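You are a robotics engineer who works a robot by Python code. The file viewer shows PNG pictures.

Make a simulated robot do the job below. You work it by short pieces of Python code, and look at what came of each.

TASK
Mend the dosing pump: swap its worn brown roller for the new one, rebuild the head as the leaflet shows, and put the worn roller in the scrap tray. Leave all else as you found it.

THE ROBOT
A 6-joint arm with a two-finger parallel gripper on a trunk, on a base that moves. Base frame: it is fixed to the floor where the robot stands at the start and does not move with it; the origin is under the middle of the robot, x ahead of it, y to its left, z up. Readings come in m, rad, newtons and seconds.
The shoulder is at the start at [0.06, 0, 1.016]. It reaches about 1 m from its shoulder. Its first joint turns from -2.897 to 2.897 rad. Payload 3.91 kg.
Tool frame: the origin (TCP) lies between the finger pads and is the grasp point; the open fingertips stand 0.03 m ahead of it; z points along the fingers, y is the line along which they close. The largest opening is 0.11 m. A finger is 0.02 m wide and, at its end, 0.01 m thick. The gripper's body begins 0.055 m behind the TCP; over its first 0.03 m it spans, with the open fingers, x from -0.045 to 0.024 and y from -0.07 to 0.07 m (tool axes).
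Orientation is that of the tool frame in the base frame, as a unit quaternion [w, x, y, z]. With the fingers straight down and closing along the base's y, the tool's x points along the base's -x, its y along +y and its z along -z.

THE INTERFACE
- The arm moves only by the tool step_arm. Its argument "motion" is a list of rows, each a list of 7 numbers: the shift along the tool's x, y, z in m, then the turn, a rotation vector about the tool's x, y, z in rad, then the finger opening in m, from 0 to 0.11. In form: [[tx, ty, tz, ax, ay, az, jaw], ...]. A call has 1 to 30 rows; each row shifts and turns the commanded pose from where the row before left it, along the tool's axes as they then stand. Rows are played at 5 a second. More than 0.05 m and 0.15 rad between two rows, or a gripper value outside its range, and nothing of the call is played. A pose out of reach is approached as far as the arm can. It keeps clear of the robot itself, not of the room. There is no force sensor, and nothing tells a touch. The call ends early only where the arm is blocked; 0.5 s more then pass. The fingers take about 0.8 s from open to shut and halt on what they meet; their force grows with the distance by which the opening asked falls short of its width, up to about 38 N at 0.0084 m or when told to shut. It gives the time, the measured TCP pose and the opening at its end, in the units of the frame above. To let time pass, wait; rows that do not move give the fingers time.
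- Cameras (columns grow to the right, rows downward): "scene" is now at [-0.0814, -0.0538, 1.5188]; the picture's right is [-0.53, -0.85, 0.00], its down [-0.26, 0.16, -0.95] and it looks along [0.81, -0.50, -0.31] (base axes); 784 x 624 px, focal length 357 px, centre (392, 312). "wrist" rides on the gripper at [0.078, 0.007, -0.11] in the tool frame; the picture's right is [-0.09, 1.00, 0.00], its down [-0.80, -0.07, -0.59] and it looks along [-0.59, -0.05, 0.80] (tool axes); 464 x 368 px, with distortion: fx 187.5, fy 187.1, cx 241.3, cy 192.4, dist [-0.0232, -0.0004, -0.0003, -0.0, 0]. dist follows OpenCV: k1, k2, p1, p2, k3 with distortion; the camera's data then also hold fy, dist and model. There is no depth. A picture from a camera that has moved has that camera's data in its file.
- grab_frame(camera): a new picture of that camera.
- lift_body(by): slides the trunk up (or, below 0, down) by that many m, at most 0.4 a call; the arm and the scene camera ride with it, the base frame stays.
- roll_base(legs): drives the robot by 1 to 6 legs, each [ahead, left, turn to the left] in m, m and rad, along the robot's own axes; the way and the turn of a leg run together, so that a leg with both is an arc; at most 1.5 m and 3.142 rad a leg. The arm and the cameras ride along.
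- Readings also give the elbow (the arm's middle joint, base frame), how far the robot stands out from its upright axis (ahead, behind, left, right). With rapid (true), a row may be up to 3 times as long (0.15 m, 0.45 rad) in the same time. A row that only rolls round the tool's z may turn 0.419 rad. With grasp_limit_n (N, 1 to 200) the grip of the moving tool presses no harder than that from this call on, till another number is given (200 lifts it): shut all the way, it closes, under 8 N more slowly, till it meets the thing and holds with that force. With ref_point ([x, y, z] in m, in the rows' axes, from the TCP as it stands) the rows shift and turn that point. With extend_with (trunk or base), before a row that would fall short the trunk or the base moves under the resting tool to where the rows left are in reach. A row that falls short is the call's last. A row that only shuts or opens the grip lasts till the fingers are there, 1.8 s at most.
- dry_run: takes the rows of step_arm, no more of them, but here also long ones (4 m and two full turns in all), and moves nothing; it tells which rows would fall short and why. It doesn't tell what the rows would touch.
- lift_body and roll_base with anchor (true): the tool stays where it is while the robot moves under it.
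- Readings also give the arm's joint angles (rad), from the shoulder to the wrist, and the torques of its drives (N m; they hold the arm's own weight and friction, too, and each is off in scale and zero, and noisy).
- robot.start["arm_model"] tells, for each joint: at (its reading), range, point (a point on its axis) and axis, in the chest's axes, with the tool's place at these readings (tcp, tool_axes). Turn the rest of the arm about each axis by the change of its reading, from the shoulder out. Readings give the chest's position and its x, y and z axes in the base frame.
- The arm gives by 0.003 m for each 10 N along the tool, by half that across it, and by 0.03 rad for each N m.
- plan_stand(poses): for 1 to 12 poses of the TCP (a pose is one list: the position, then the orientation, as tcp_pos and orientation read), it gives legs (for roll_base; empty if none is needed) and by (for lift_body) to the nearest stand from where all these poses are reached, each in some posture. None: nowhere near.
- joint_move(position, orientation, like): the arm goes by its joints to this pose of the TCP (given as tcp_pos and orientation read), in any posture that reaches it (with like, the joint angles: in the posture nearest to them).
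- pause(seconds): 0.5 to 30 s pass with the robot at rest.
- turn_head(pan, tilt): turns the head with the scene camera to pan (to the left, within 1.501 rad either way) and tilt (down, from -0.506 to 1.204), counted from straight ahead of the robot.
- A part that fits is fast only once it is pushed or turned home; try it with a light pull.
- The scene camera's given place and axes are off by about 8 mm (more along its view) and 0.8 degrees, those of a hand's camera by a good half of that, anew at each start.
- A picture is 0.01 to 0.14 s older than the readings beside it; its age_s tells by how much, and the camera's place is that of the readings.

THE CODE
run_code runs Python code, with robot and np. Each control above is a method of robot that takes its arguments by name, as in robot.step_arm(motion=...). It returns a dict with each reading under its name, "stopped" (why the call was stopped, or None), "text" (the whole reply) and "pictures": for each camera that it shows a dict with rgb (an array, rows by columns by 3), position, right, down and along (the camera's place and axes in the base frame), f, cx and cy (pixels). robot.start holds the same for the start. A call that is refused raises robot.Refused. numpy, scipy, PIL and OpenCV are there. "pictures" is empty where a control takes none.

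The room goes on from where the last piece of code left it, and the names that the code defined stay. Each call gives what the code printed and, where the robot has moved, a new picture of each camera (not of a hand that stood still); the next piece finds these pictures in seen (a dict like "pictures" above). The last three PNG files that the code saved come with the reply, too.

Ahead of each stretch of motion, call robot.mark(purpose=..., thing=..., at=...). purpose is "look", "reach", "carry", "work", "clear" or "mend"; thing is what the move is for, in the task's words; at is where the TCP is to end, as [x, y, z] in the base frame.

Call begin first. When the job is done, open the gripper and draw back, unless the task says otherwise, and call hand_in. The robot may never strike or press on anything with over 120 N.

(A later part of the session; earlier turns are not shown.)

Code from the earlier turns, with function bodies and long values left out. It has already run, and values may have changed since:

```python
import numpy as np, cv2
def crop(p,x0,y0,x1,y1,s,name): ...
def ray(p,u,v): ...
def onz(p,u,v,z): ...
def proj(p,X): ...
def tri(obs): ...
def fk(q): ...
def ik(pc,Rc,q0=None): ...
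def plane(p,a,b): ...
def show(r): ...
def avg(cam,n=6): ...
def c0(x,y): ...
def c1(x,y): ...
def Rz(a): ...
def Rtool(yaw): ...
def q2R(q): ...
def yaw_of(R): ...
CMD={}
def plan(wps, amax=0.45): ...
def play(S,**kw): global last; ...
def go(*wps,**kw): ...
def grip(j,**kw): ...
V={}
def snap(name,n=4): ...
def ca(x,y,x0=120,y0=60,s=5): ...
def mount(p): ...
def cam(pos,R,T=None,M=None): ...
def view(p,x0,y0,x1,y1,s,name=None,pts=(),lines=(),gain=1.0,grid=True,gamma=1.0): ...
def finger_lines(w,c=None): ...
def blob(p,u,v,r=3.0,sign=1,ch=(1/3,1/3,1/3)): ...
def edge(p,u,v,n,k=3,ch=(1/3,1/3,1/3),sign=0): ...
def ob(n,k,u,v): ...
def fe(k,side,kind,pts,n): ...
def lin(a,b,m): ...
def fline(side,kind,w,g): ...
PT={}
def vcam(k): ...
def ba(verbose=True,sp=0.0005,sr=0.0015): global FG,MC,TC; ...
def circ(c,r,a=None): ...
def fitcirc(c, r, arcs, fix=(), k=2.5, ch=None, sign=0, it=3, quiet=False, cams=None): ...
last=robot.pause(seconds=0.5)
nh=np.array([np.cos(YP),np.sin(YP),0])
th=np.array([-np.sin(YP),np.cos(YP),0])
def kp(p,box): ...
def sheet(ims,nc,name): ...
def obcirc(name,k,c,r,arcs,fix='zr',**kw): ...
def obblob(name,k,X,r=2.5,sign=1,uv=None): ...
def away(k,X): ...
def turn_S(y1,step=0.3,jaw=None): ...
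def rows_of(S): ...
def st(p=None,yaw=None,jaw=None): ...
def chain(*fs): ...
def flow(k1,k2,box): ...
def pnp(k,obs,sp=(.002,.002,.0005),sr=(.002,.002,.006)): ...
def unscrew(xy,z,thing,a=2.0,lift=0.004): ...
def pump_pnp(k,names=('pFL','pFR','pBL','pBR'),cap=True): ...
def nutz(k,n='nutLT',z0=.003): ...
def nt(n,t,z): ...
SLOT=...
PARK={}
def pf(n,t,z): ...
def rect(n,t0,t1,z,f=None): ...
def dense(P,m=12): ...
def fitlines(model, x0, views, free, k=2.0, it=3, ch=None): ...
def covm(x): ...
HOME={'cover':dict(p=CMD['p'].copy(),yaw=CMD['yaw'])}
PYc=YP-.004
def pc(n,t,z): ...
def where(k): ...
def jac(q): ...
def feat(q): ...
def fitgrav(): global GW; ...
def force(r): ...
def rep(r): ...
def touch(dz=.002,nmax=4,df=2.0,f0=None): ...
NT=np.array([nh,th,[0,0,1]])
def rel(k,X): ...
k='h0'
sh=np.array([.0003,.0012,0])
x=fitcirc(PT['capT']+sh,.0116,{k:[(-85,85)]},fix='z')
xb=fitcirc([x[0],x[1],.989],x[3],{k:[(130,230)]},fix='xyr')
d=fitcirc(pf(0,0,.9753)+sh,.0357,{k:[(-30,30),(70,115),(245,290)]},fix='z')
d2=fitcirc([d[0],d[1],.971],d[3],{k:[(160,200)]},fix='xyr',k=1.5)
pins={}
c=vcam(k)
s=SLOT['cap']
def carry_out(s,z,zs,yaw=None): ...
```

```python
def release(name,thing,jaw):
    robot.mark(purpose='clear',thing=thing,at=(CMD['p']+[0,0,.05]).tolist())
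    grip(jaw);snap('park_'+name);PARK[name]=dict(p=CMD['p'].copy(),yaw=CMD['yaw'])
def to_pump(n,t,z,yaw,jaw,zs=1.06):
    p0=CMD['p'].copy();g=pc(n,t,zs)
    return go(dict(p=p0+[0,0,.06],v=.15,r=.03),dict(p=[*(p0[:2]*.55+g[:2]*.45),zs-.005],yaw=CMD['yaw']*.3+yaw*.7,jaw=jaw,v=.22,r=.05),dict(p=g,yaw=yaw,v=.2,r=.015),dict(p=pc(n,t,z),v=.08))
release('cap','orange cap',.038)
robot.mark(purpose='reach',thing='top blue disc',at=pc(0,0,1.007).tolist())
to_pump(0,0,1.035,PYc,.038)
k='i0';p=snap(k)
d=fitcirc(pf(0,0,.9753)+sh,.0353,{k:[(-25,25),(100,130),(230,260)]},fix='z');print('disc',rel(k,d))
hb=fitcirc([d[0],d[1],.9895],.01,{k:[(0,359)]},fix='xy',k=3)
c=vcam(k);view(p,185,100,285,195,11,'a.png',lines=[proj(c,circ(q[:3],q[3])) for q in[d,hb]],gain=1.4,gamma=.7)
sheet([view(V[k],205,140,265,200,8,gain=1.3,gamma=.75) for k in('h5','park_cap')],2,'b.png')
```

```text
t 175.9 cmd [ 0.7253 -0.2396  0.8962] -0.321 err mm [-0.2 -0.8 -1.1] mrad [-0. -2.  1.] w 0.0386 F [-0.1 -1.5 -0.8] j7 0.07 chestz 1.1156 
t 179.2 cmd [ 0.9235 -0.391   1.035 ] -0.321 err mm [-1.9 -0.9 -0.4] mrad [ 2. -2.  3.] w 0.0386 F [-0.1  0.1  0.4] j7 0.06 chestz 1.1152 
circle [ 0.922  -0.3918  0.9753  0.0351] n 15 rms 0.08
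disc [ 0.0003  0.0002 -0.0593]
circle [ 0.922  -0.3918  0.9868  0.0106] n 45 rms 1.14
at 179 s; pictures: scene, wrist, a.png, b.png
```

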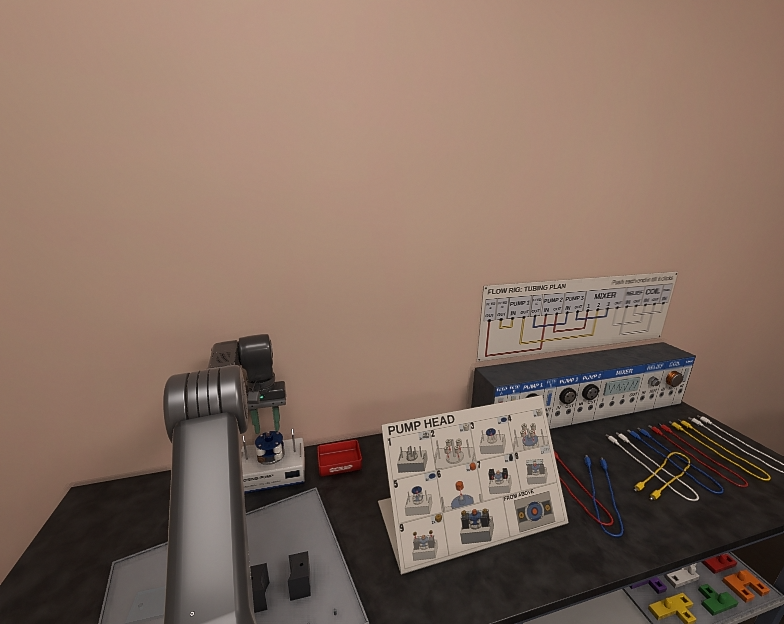

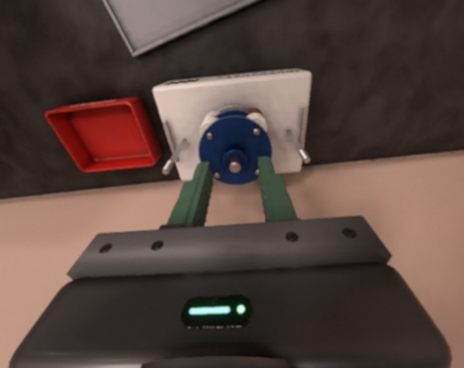

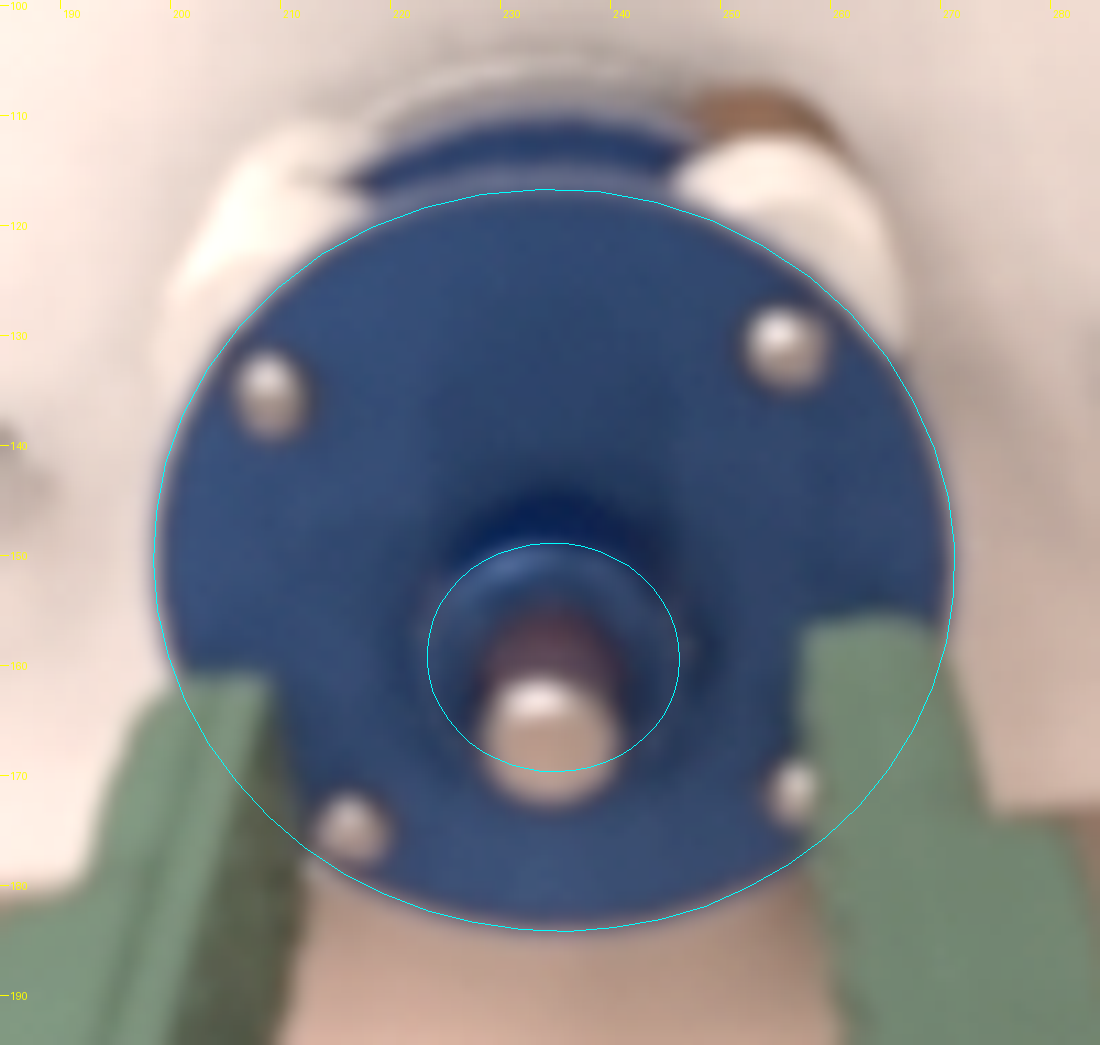

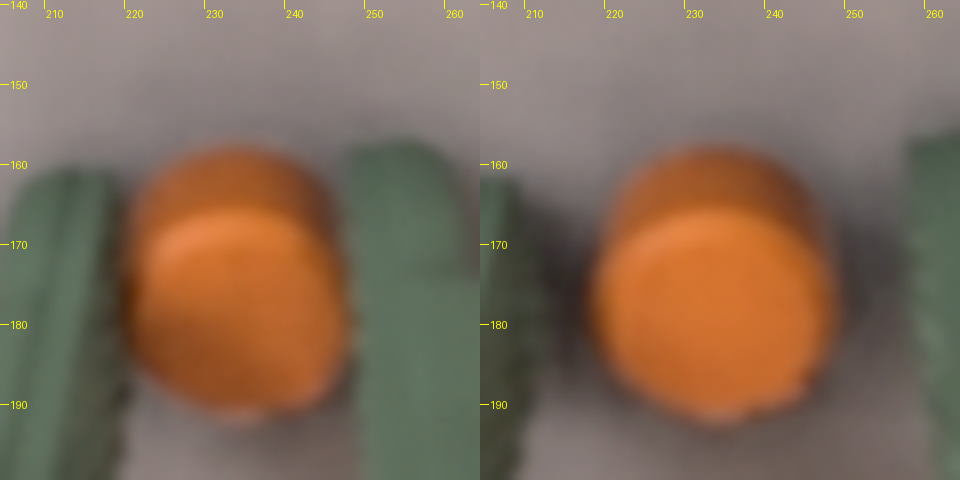

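```python
go(dict(p=pc(0.0002,0,1.0075),jaw=.035,v=.05));snap('i1')
grip(0.0,grasp_limit_n=30);snap('i2');HOME['disc2']=dict(p=CMD['p'].copy(),yaw=CMD['yaw'])
s=SLOT['disc2']
robot.mark(purpose='carry',thing='top blue disc',at=nt(*s,.9005).tolist())
go(dict(p=pc(0.0002,0,1.017),v=.02));snap('i3')
sheet([view(V[k],180,105,290,205,5,gain=1.3,gamma=.75) for k in('i1','i2','i3')],3,'a.png')
```

```text
t 180.3 cmd [ 0.9237 -0.3911  1.0075] -0.321 err mm [-0.6 -0.8  0.8] mrad [ 2. -2.  3.] w 0.0354 F [-0.  -0.   0.7] j7 0.09 chestz 1.1152 
t 181.6 cmd [ 0.9237 -0.3911  1.0075] -0.321 err mm [-0.2 -1.   0.3] mrad [4. 1. 3.] w 0.0196 F [-0.4  0.2  0.3] j7 0.0 chestz 1.1152 
t 182.5 cmd [ 0.9237 -0.3911  1.017 ] -0.321 err mm [-0.8 -1.4  0.1] mrad [ 2. -0.  3.] w 0.0196 F [-0.1  0.3 -0.2] j7 0.06 chestz 1.1152
at 183 s; pictures: scene, wrist, a.png
```

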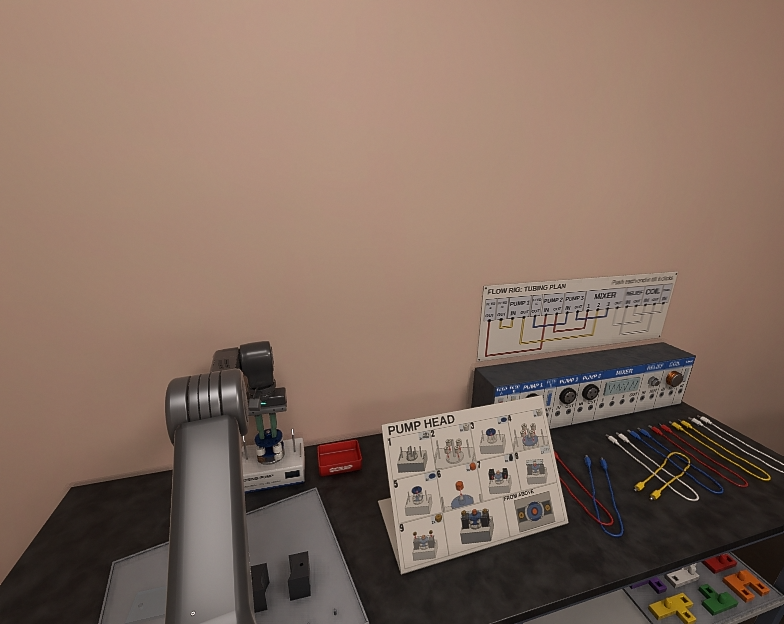

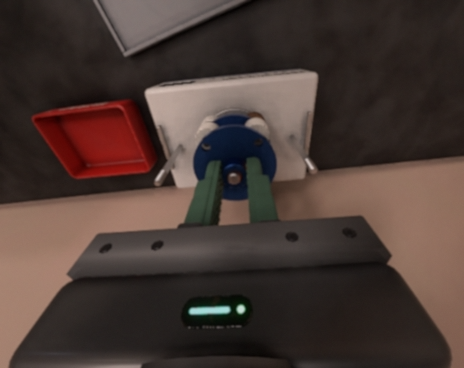

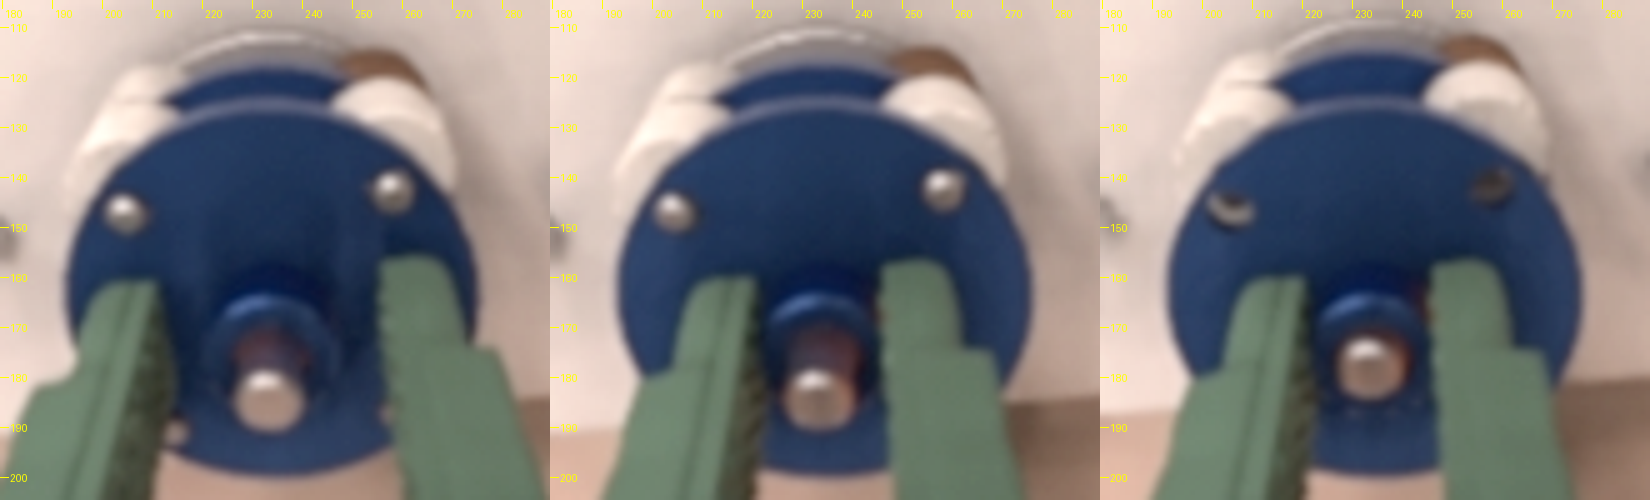

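```python
go(dict(p=pc(0.0002,0,1.043),v=.04));snap('i4');V['Si4']=avg('scene',4)
carry_out(s,.9005,1.06);snap('i5')
print(flow('i4','i5',(198,138,214,154)),flow('i4','i5',(222,158,246,188)))
sheet([view(V[k],180,105,290,205,5,gain=1.3,gamma=.75) for k in('i4','i5')]+[view(V['Si4'],245,410,295,470,10,gain=1.6)],3,'a.png')
```

```text
t 183.7 cmd [ 0.9237 -0.3911  1.043 ] -0.321 err mm [-1.2 -0.8  0.4] mrad [ 1. -4.  1.] w 0.0196 F [-0.3  0.  -0.1] j7 0.02 chestz 1.1152 
t 186.8 cmd [ 0.702  -0.3109  0.9005] -0.321 err mm [-0.7 -1.7  3.4] mrad [ 1. -4.  1.] w 0.0196 F [-1.4 -3.4  7.5] j7 0.14 chestz 1.1156 
[ 1.4214 -2.1539] [-0.1789  0.2863]
at 187 s; pictures: scene, wrist, a.png
```

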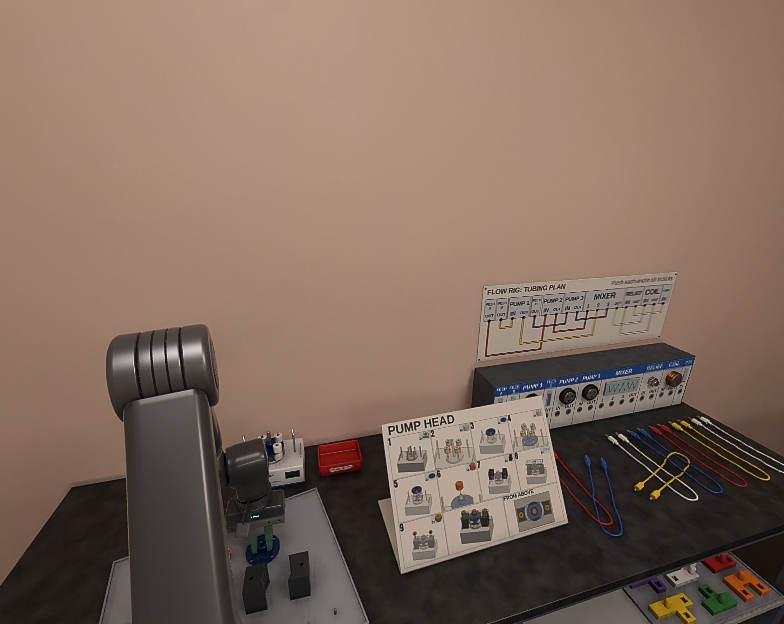

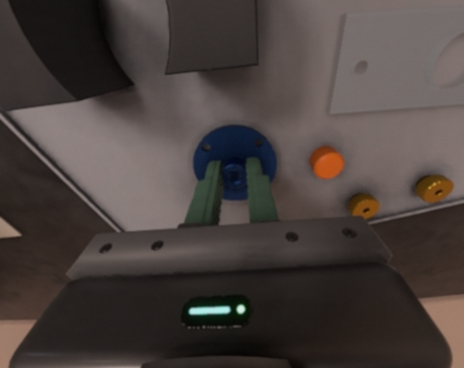

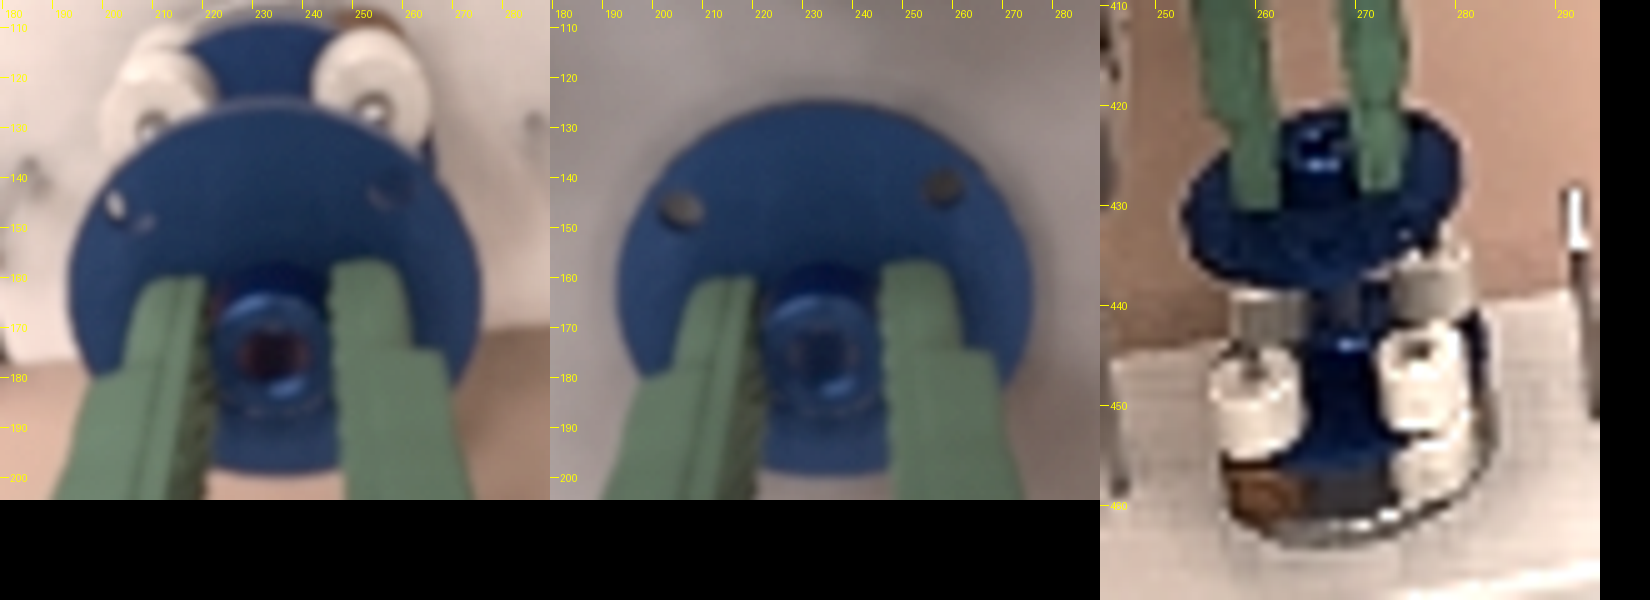

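```python
play(st(nt(*s,.9035)))
release('disc2','top blue disc',.035)
SLOT.update(FL=(-.168,.07),BL=(-.162,.02),FR=(-.155,-.03),BR=(-.15,-.08))
PIN=dict(FL=(-.021,.021),FR=(-.021,-.021),BL=(.021,.021),BR=(.021,-.021))
robot.mark(purpose='reach',thing='upper front-left roller',at=pc(-.023,.021,.985).tolist())
to_pump(-.023,.021,1.02,PYc,.033)
k='j0';p=snap(k)
RL={}
for n,arcs in dict(FL=[(-60,100)],FR=[(-100,40)],BR=[(-100,60)]).items():
    RL[n]=fitcirc(pf(*PIN[n],.968)+sh,.0125,{k:arcs},fix='z',k=3);print(n,rel(k,RL[n]))
c=vcam(k);view(p,165,105,275,215,10,'a.png',lines=[proj(c,circ(q[:3],q[3])) for q in RL.values()],gain=1.1)
V['Sj0']=avg('scene',6);view(V['Sj0'],235,410,305,475,14,'b.png',gain=1.4)
```

```text
t 187.4 cmd [ 0.702  -0.3109  0.9035] -0.321 err mm [-0.7 -1.7  0.4] mrad [ 1. -4.  1.] w 0.0196 F [-1.3 -2.   2.2] j7 0.08 chestz 1.1151 
t 188.2 cmd [ 0.702  -0.3109  0.9035] -0.321 err mm [-1.9 -1.9 -1.3] mrad [ 2. -2.  1.] w 0.0347 F [-0.  -1.4  0.2] j7 0.13 chestz 1.1157 
t 191.2 cmd [ 0.9083 -0.3638  1.02  ] -0.321 err mm [-1.4 -2.  -2.5] mrad [-5. -3.  1.] w 0.0335 F [-0.   0.2 -0.2] j7 0.01 chestz 1.114 
circle [ 0.9096 -0.3671  0.968   0.0111] n 21 rms 0.06
FL [ 0.0029 -0.0004 -0.0495]
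circle [ 0.8954 -0.4053  0.968   0.0124] n 18 rms 0.87
FR [ 0.0014 -0.0411 -0.0495]
circle [ 0.9429 -0.4199  0.968   0.0087] n 20 rms 1.53
BR [ 0.051  -0.0402 -0.0495]
at 191 s; pictures: scene, wrist, a.png, b.png
```

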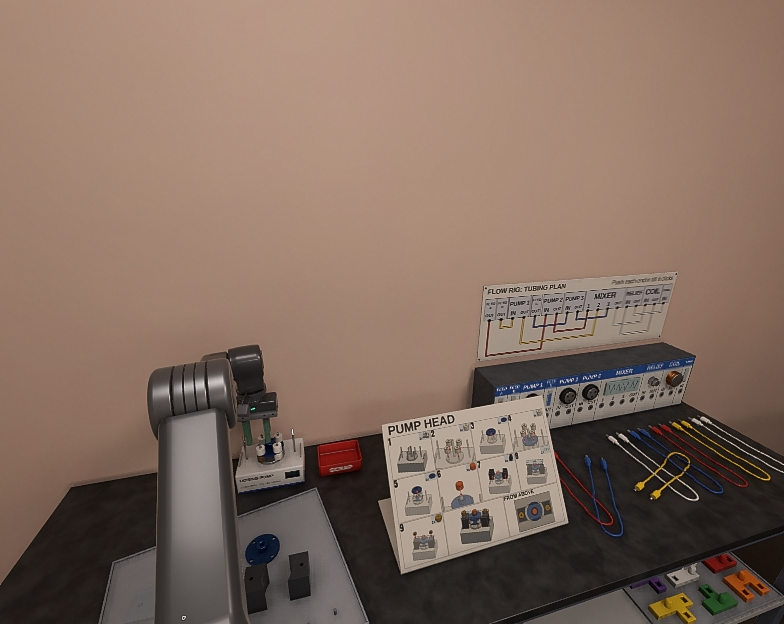

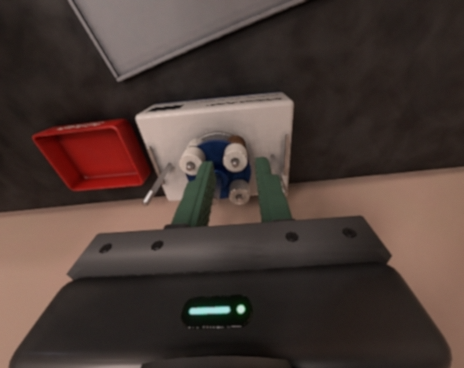

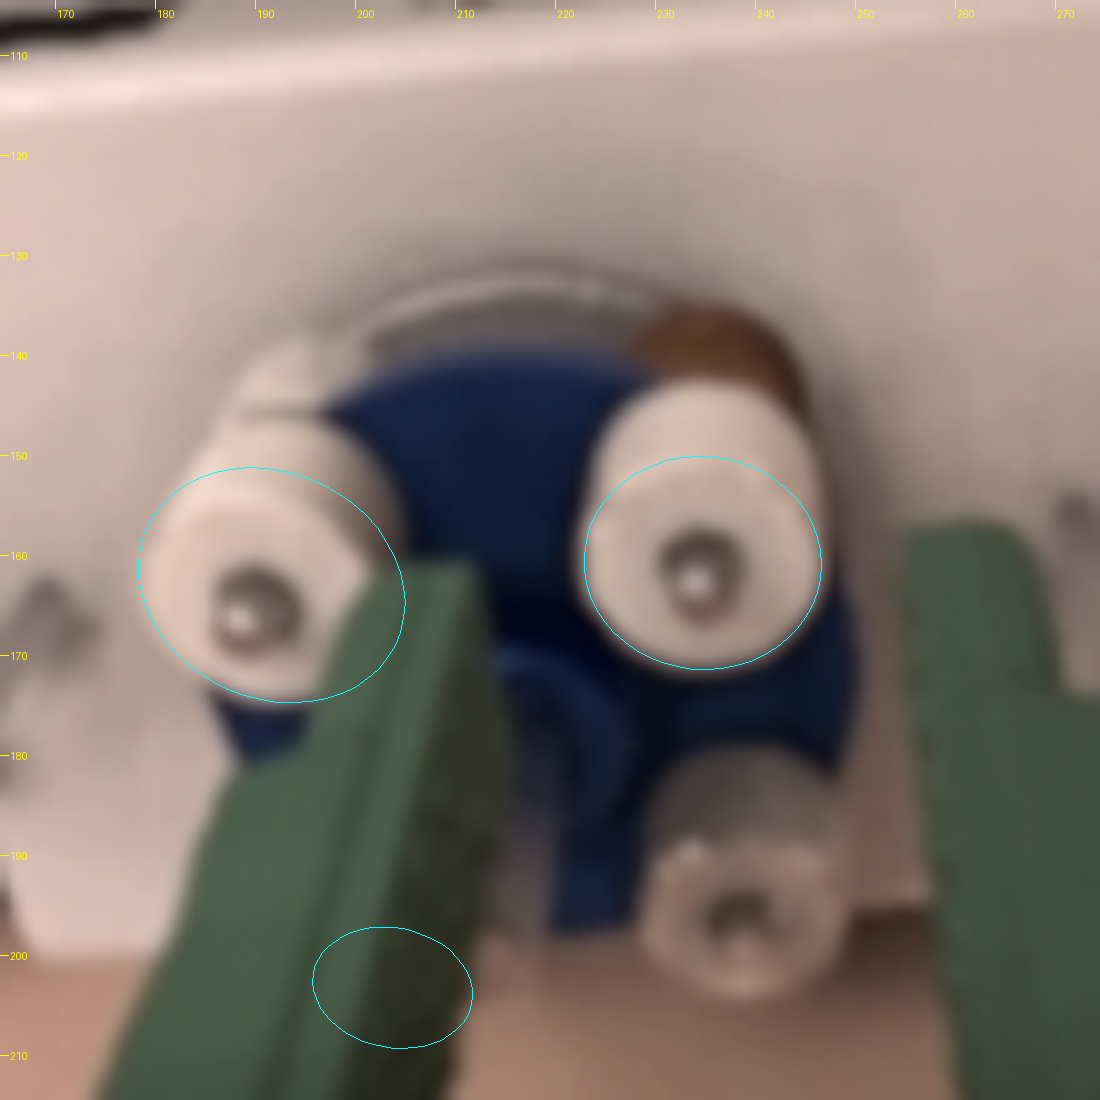

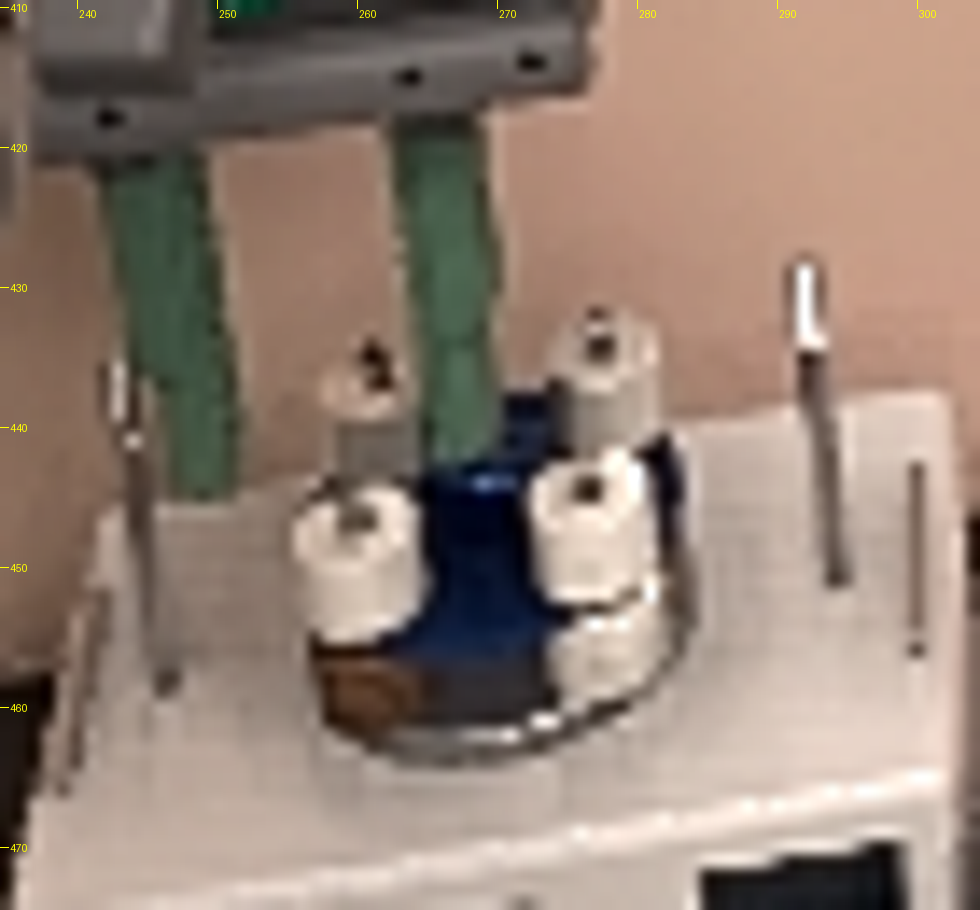

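```python
q=RL['FL'];b=fitcirc([q[0],q[1],.951],q[3],{'j0':[(140,220)]},fix='xyr',k=3)
b2=fitcirc([q[0],q[1],.928],q[3],{'j0':[(150,210)]},fix='xyr',k=3)
go(dict(p=pc(-.023,.0208,.985),jaw=.032,v=.05));snap('j1')
grip(0.0,grasp_limit_n=25);snap('j2');HOME['FL']=dict(p=CMD['p'].copy(),yaw=CMD['yaw'])
sheet([view(V[k],190,130,280,210,7,gain=1.2) for k in('j1','j2')],2,'a.png')
```

```text
circle [ 0.9096 -0.3671  0.9505  0.0111] n 11 rms 0.1
circle [ 0.9096 -0.3671  0.9282  0.0111] n 8 rms 0.3
t 192.9 cmd [ 0.9082 -0.364   0.985 ] -0.321 err mm [-0.2 -1.9 -1.1] mrad [10. -4.  3.] w 0.0325 F [-0.1 -0.  -0.3] j7 -0.04 chestz 1.114 
t 194.2 cmd [ 0.9082 -0.364   0.985 ] -0.321 err mm [-0.7 -2.  -0.8] mrad [ 5. -5.  3.] w 0.0196 F [-0.5  0.4  0.3] j7 0.04 chestz 1.114
at 194 s; pictures: scene, wrist, a.png
```

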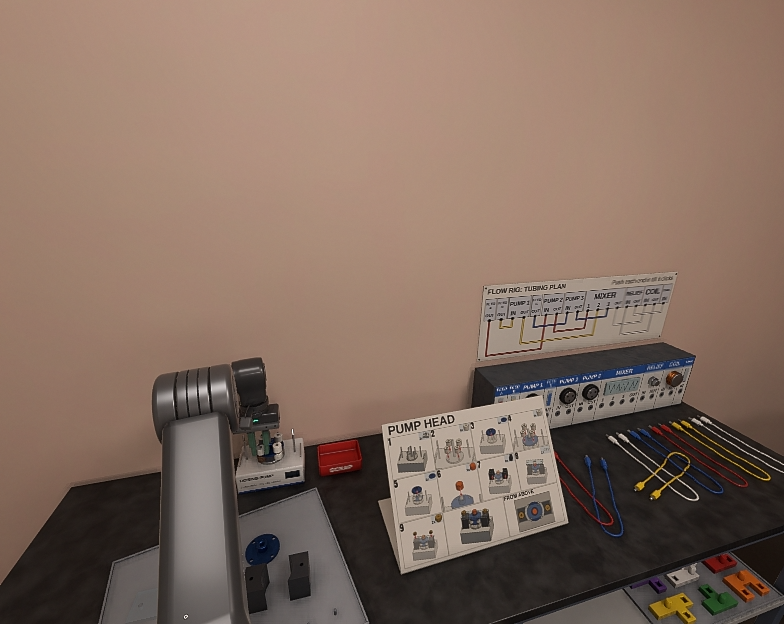

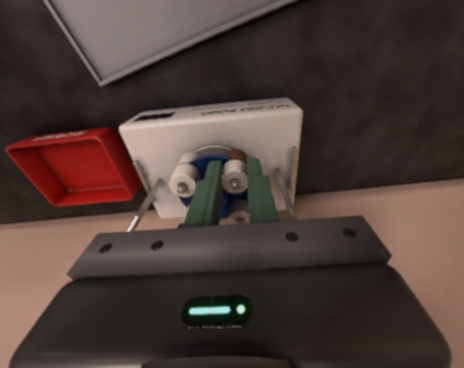

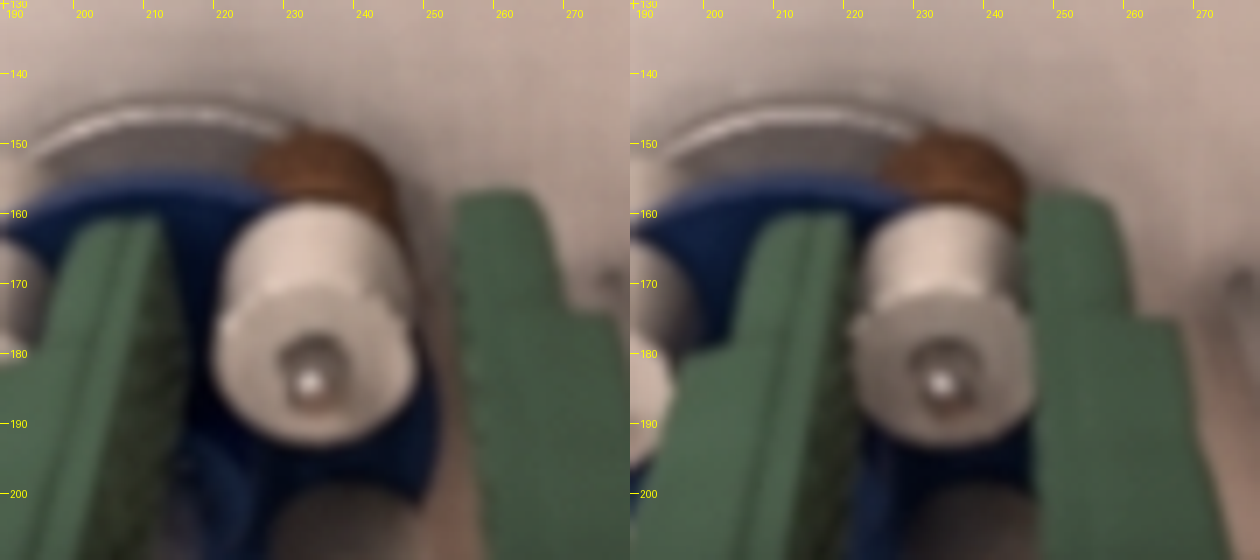

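```python
s=SLOT['FL']
robot.mark(purpose='carry',thing='upper front-left roller',at=nt(*s,.8995).tolist())
go(dict(p=HOME['FL']['p']+[0,0,.031],v=.04));snap('up_FL')
carry_out(s,.8992,1.035);snap('down_FL')
print(flow('up_FL','down_FL',(224,163,245,190)))
sheet([view(V[k],190,130,280,210,7,gain=1.2) for k in('up_FL','down_FL')],2,'a.png')
```

```text
t 195.9 cmd [ 0.9082 -0.364   1.016 ] -0.321 err mm [-1.8 -3.4 -1.3] mrad [ 6. -3.  3.] w 0.0196 F [-0.3 -0.1  0.5] j7 0.12 chestz 1.114 
t 199.2 cmd [ 0.7843 -0.2747  0.8992] -0.321 err mm [-0.6 -1.2  0.4] mrad [ 5. -5.  3.] w 0.0196 F [-0.4  1.9  2.4] j7 0.08 chestz 1.1148 
[0.1461 1.3125]
at 199 s; pictures: scene, wrist, a.png
```

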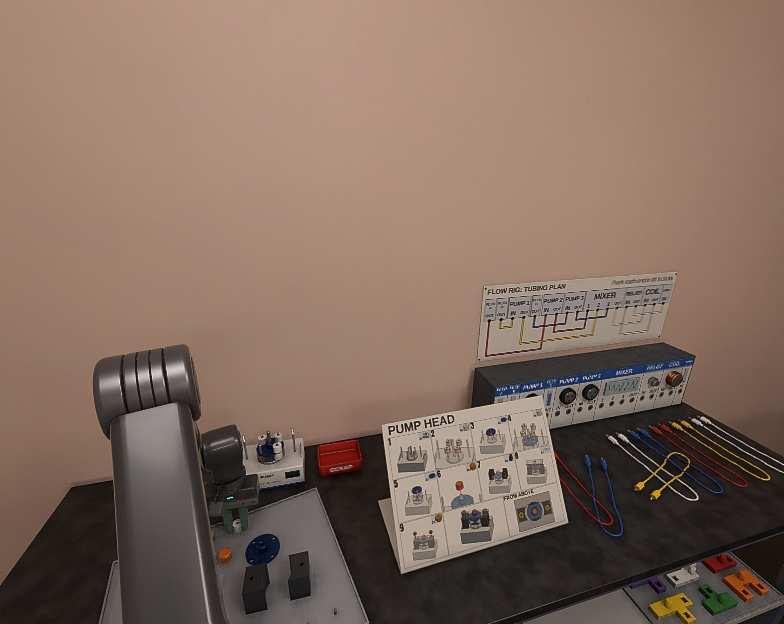

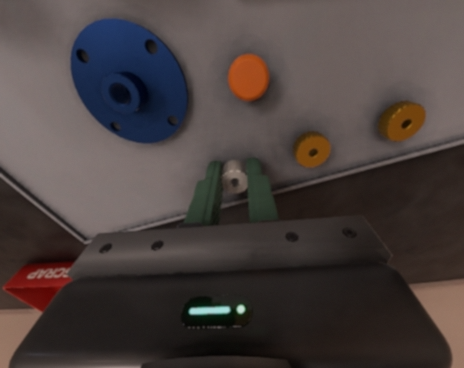

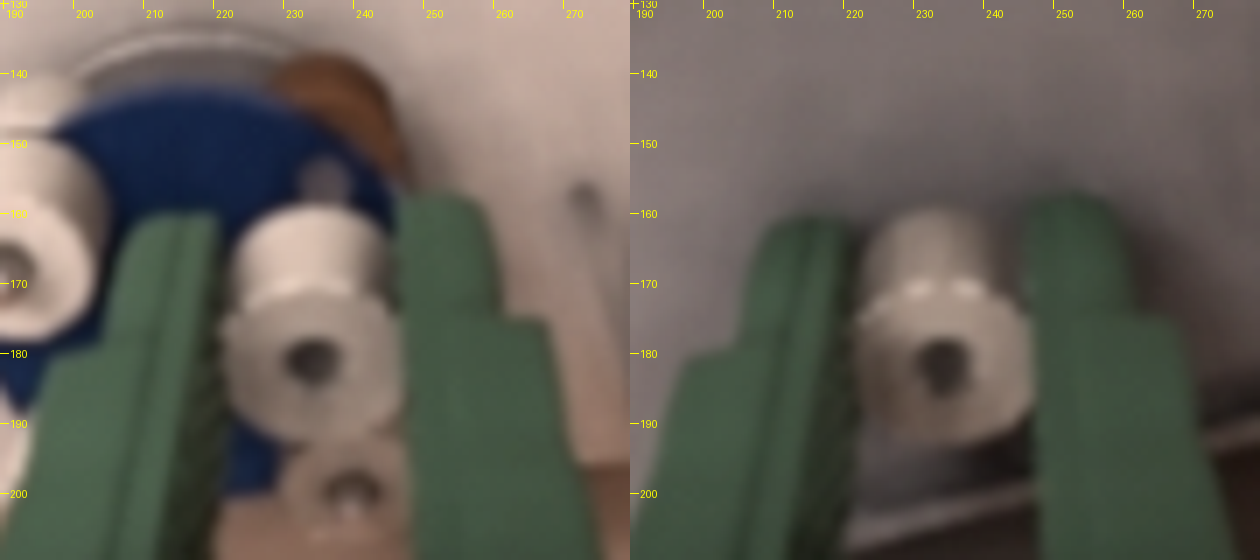

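```python
NAME=dict(FL='front-left',FR='front-right',BL='rear-left',BR='rear-right')
def tcam(k):
    # camera of view k placed by the commanded pose (and the read orientation)
    return cam(V[k]['cp'],V[k]['mR'])
def meas(k,X,r,arcs,fix='z',**kw):
    x=fitcirc(X,r,{k:arcs},fix=fix,cams={k:tcam(k)},**kw);return x
def take_roller(n,ztop=.968,zg=.985,key=None,tier='upper'):
    key=key or n;a,b=PIN[n];off=.002*np.sign(a);thing='%s %s roller'%(tier,NAME[n])
    robot.mark(purpose='reach',thing=thing,at=pc(a+off,b,zg).tolist())
    to_pump(a+off,b,zg+.033,PYc,.032,zs=1.05 if a<0 else 1.055)
    k='pre_'+key;snap(k);x=meas(k,pc(a,b,ztop),.0111,[(-55,55)],fix='zr');e=(x[:3]-pc(a,b,ztop))@NT.T;print('roller off',e)
    view(V[k],190,120,280,200,7,'a.png',lines=[proj(tcam(k),circ(x[:3],x[3]))],gain=1.2)
    assert np.abs(e).max()<.0025
    go(dict(p=pc(a+off+e[0]*.5,b+e[1]*.6,zg),v=.05));snap('open_'+key)
    grip(0.0,grasp_limit_n=25);snap('held_'+key);HOME[key]=dict(p=CMD['p'].copy(),yaw=CMD['yaw'])
    assert .018<last['width']<.024
    s=SLOT[key];robot.mark(purpose='carry',thing=thing,at=nt(*s,.8995).tolist())
    go(dict(p=[*HOME[key]['p'][:2],1.016],v=.04));snap('up_'+key)
    carry_out(s,.8994,1.035 if a<0 else 1.052);snap('down_'+key)
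    sheet([view(V[k+key],195,130,275,210,6,gain=1.2) for k in('held_','up_','down_')],3,'b.png')
release('FL','upper front-left roller',.032)
take_roller('FR')
```

```text
t 200.2 cmd [ 0.7843 -0.2747  0.8992] -0.321 err mm [-0.4 -2.1 -1.3] mrad [ 6. -3.  3.] w 0.0315 F [ 0.3 -0.6  0.2] j7 0.11 chestz 1.1148 
t 203.5 cmd [ 0.8951 -0.4037  1.018 ] -0.321 err mm [-1.2 -0.9 -2.3] mrad [ 6. -3.  3.] w 0.0315 F [0.4 0.2 0.2] j7 0.11 chestz 1.1158 
circle [ 0.8995 -0.4054  0.968   0.0111] n 14 rms 0.08
roller off [ 0.0027 -0.0002  0.    ]
Traceback (most recent call last):
  File "code68", line 23, in <module>
    take_roller('FR')
    ~~~~~~~~~~~^^^^^^
  File "code68", line 14, in take_roller
    assert np.abs(e).max()<.0025
           ^^^^^^^^^^^^^^^^^^^^^
AssertionError
at 204 s; pictures: scene, wrist, a.png
```

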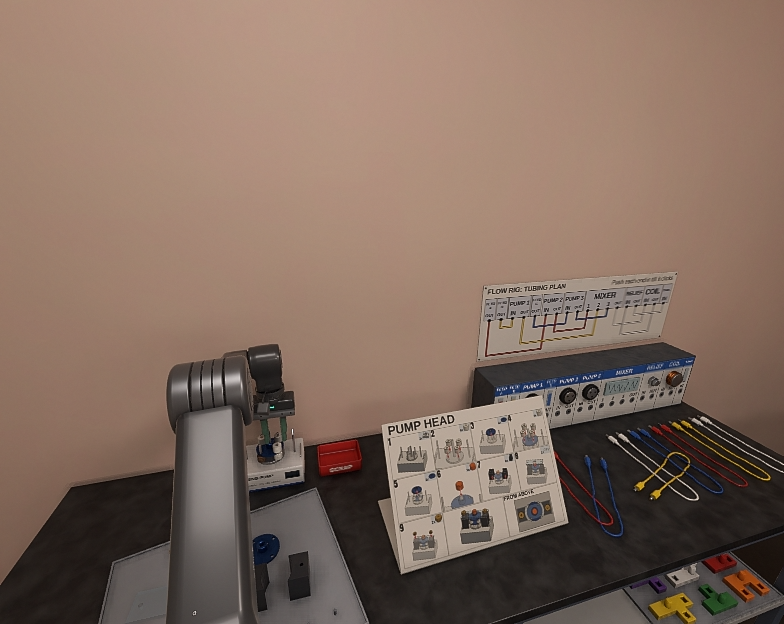

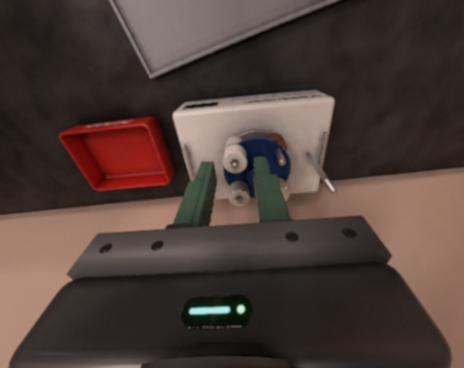

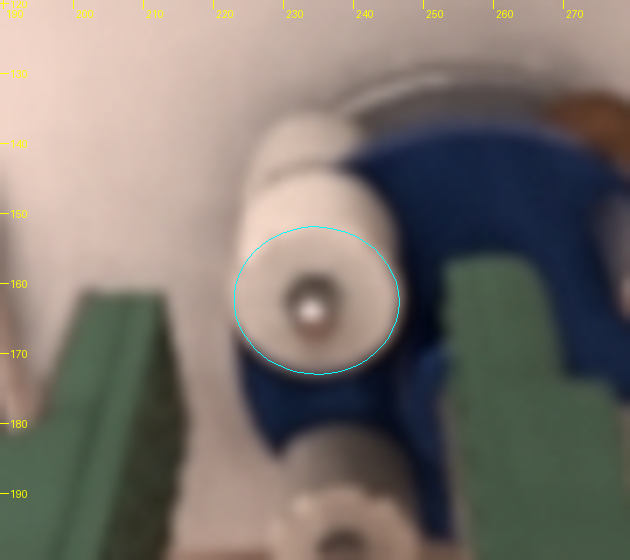

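```python
def tcam(k):
    p=V[k]['cp'].copy();p[2]=V[k]['mp'][2]+.0003;return cam(p,V[k]['mR'])
def take_roller(n,ztop=.9685,zg=.985,key=None,tier='upper',approach=True):
    key=key or n;a,b=PIN[n];off=.002*np.sign(a);thing='%s %s roller'%(tier,NAME[n])
    robot.mark(purpose='reach',thing=thing,at=pc(a+off,b,zg).tolist())
    if approach: to_pump(a+off,b,zg+.033,PYc,.032,zs=1.05 if a<0 else 1.055)
    k='pre_'+key;snap(k);x=meas(k,pc(a,b,ztop),.0113,[(-55,55)],fix='zr');e=(x[:3]-pc(a,b,ztop))@NT.T;print('roller off',e)
    view(V[k],190,120,280,200,7,'a.png',lines=[proj(tcam(k),circ(x[:3],x[3]))],gain=1.2)
    assert np.abs(e).max()<.0025
    go(dict(p=pc(a+off+e[0]*.3,b+e[1]*.6,zg),v=.05));snap('open_'+key)
    grip(0.0,grasp_limit_n=25);snap('held_'+key);HOME[key]=dict(p=CMD['p'].copy(),yaw=CMD['yaw'])
    assert .018<last['width']<.024
    s=SLOT[key];robot.mark(purpose='carry',thing=thing,at=nt(*s,.8995).tolist())
    go(dict(p=[*HOME[key]['p'][:2],1.016],v=.04));snap('up_'+key)
    carry_out(s,.8994,1.035 if a<0 else 1.052);snap('down_'+key)
    sheet([view(V[k+key],195,130,275,210,6,gain=1.2) for k in('held_','up_','down_')],3,'b.png')
take_roller('FR',approach=False)
```

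```text
circle [ 0.8979 -0.4046  0.9685  0.0113] n 14 rms 0.05
roller off [0.001 0.    0.   ]
t 204.8 cmd [ 0.8953 -0.4038  0.985 ] -0.321 err mm [-0.9 -2.3 -1.2] mrad [ 6. -3.  3.] w 0.0315 F [-0.1 -0.3 -0. ] j7 0.08 chestz 1.1158 
t 206.0 cmd [ 0.8953 -0.4038  0.985 ] -0.321 err mm [-0.8 -2.7 -1.2] mrad [ 3. -9.  1.] w 0.0197 F [-0.4  0.3  0.7] j7 0.05 chestz 1.1158 
t 207.4 cmd [ 0.8953 -0.4038  1.016 ] -0.321 err mm [ 0.3 -2.2  0.3] mrad [ 3. -9.  1.] w 0.0196 F [0.2 0.1 0.1] j7 0.1 chestz 1.1158 
t 210.2 cmd [ 0.7656 -0.3738  0.8994] -0.321 err mm [-0.3 -0.3 -1.3] mrad [ 6. -3.  3.] w 0.0196 F [ 0.2 -0.4 -0.1] j7 0.08 chestz 1.1158
at 210 s; pictures: scene, wrist, a.png, b.png
```

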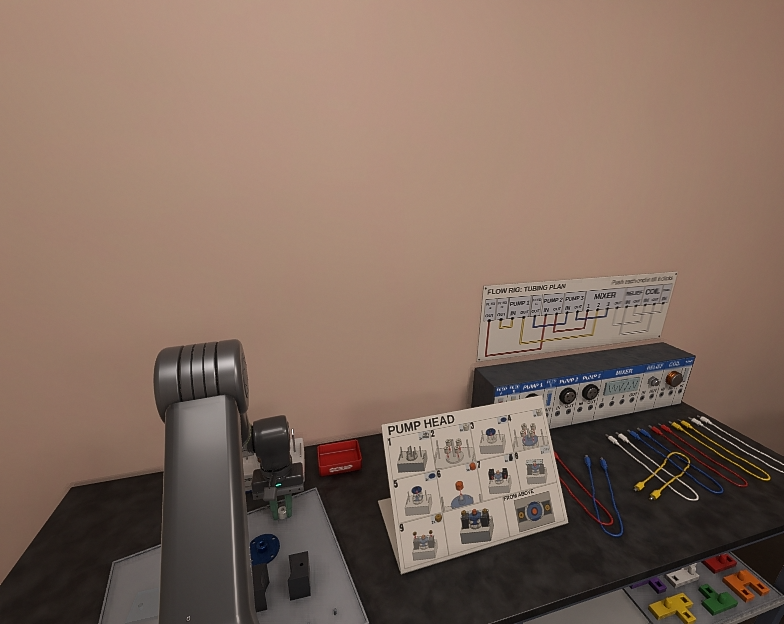

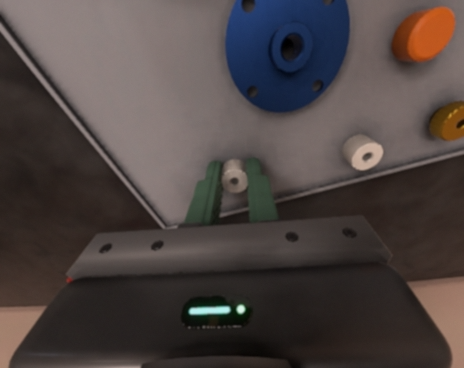

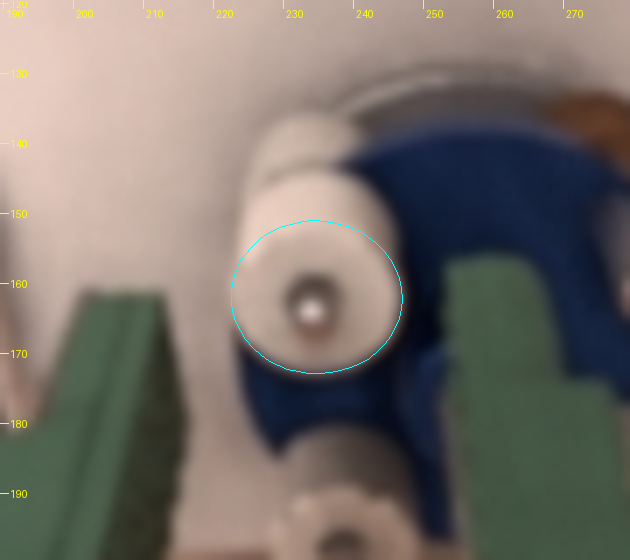

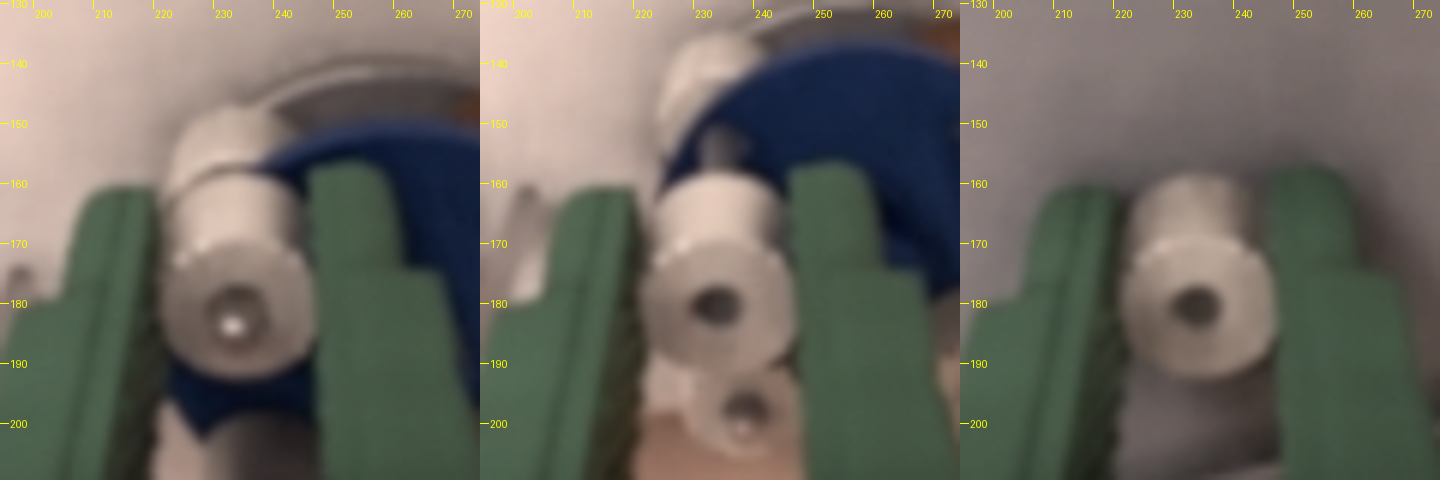

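```python
release('FR','upper front-right roller',.032)
d=robot.dry_run(motion=rows_of(np.array([[*pc(-.1,0,1.055),PYc,.032],[*pc(.023,.021,1.055),PYc,.032],[*pc(.023,.021,.985),PYc,.032]])));print(d['text'])
print(ik(pc(.023,.021,1.055)-np.array(last['chest position']),Rtool(PYc)))
sheet([view(V[k],195,130,275,210,6,gain=1.2) for k in('down_FR','park_FR')],3,'b.png')
```

```text
t 211.0 cmd [ 0.7656 -0.3738  0.8994] -0.321 err mm [-0.1 -0.4 -1. ] mrad [ 6. -3.  3.] w 0.0316 F [-0.1 -0.7  0.3] j7 0.09 chestz 1.1158 
every row is in reach
(array([ 0.1597,  1.2794,  0.    ,  0.2299, -0.0007,  1.6329,  0.1606]), np.float64(2.1156751766070958e-11))
at 211 s; pictures: scene, wrist, b.png
```

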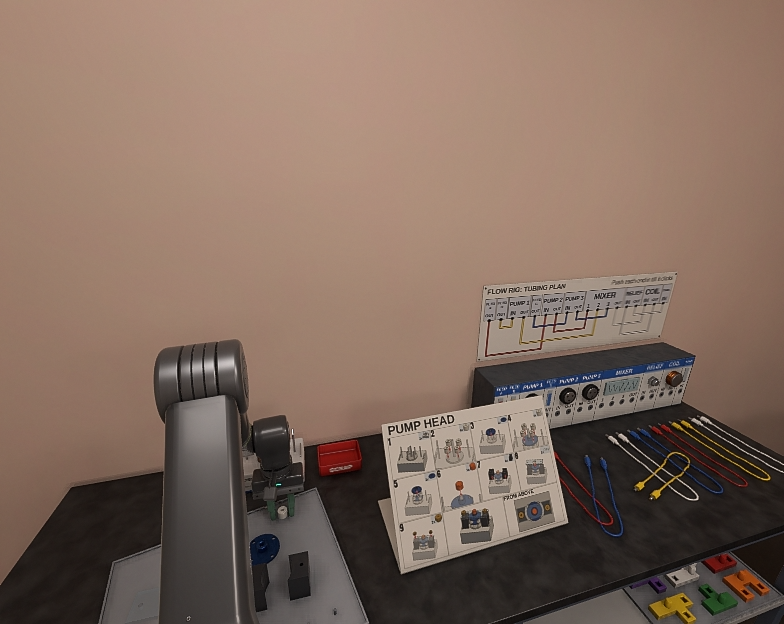

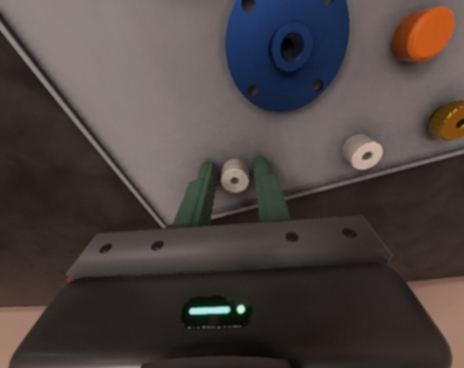

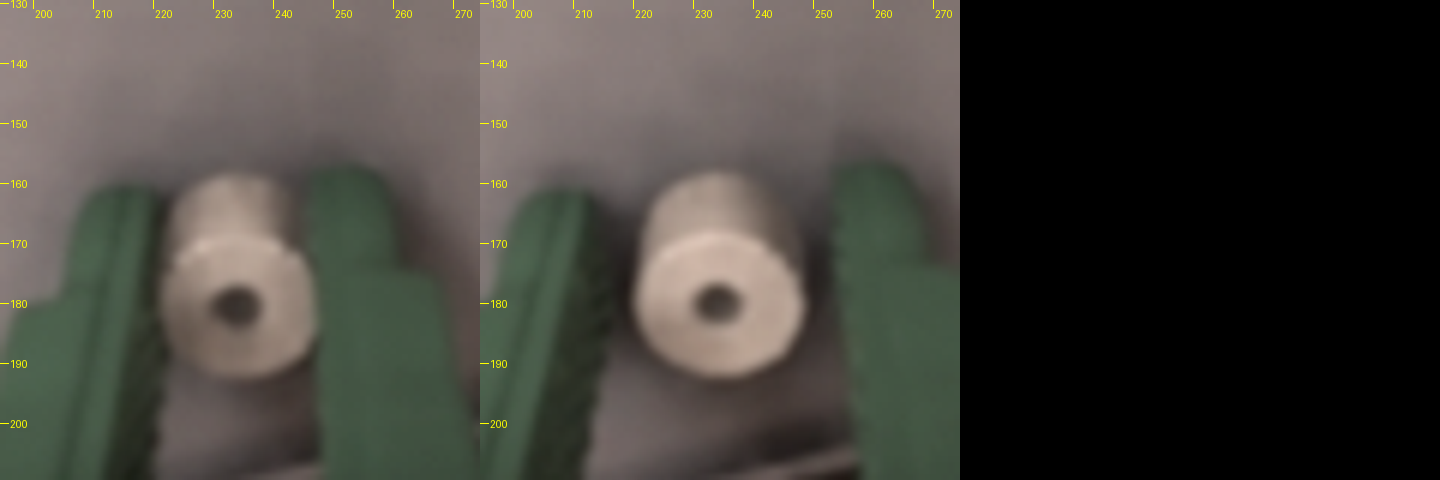

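```python
take_roller('BL')
```

```text
t 214.1 cmd [ 0.9519 -0.3783  1.018 ] -0.321 err mm [-0.7 -2.  -1.3] mrad [ 6. -1.  3.] w 0.0316 F [-0.4  0.6 -0.3] j7 -0.02 chestz 1.1158 
circle [ 0.9511 -0.3783  0.9685  0.0113] n 14 rms 0.42
roller off [ 0.0012 -0.0003  0.    ]
t 215.2 cmd [ 0.9522 -0.3786  0.985 ] -0.321 err mm [ 0.1 -2.1 -0.3] mrad [ 6. -1.  3.] w 0.0316 F [ 0.2  0.4 -0.2] j7 0.01 chestz 1.1158 
t 216.5 cmd [ 0.9522 -0.3786  0.985 ] -0.321 err mm [ 0.2 -2.   0.2] mrad [8. 1. 3.] w 0.0197 F [0.  0.1 0.2] j7 0.0 chestz 1.1158 
t 218.0 cmd [ 0.9522 -0.3786  1.016 ] -0.321 err mm [-0.4 -1.3 -1. ] mrad [ 4. -3.  5.] w 0.0197 F [-0.2 -0.1 -0.5] j7 0.03 chestz 1.1158 
t 221.0 cmd [ 0.7745 -0.3241  0.8994] -0.321 err mm [ 0.7 -1.  -0.4] mrad [ 4. -3.  5.] w 0.0197 F [ 0.1 -0.7  0.1] j7 0.06 chestz 1.1158
at 221 s; pictures: scene, wrist, a.png, b.png
```

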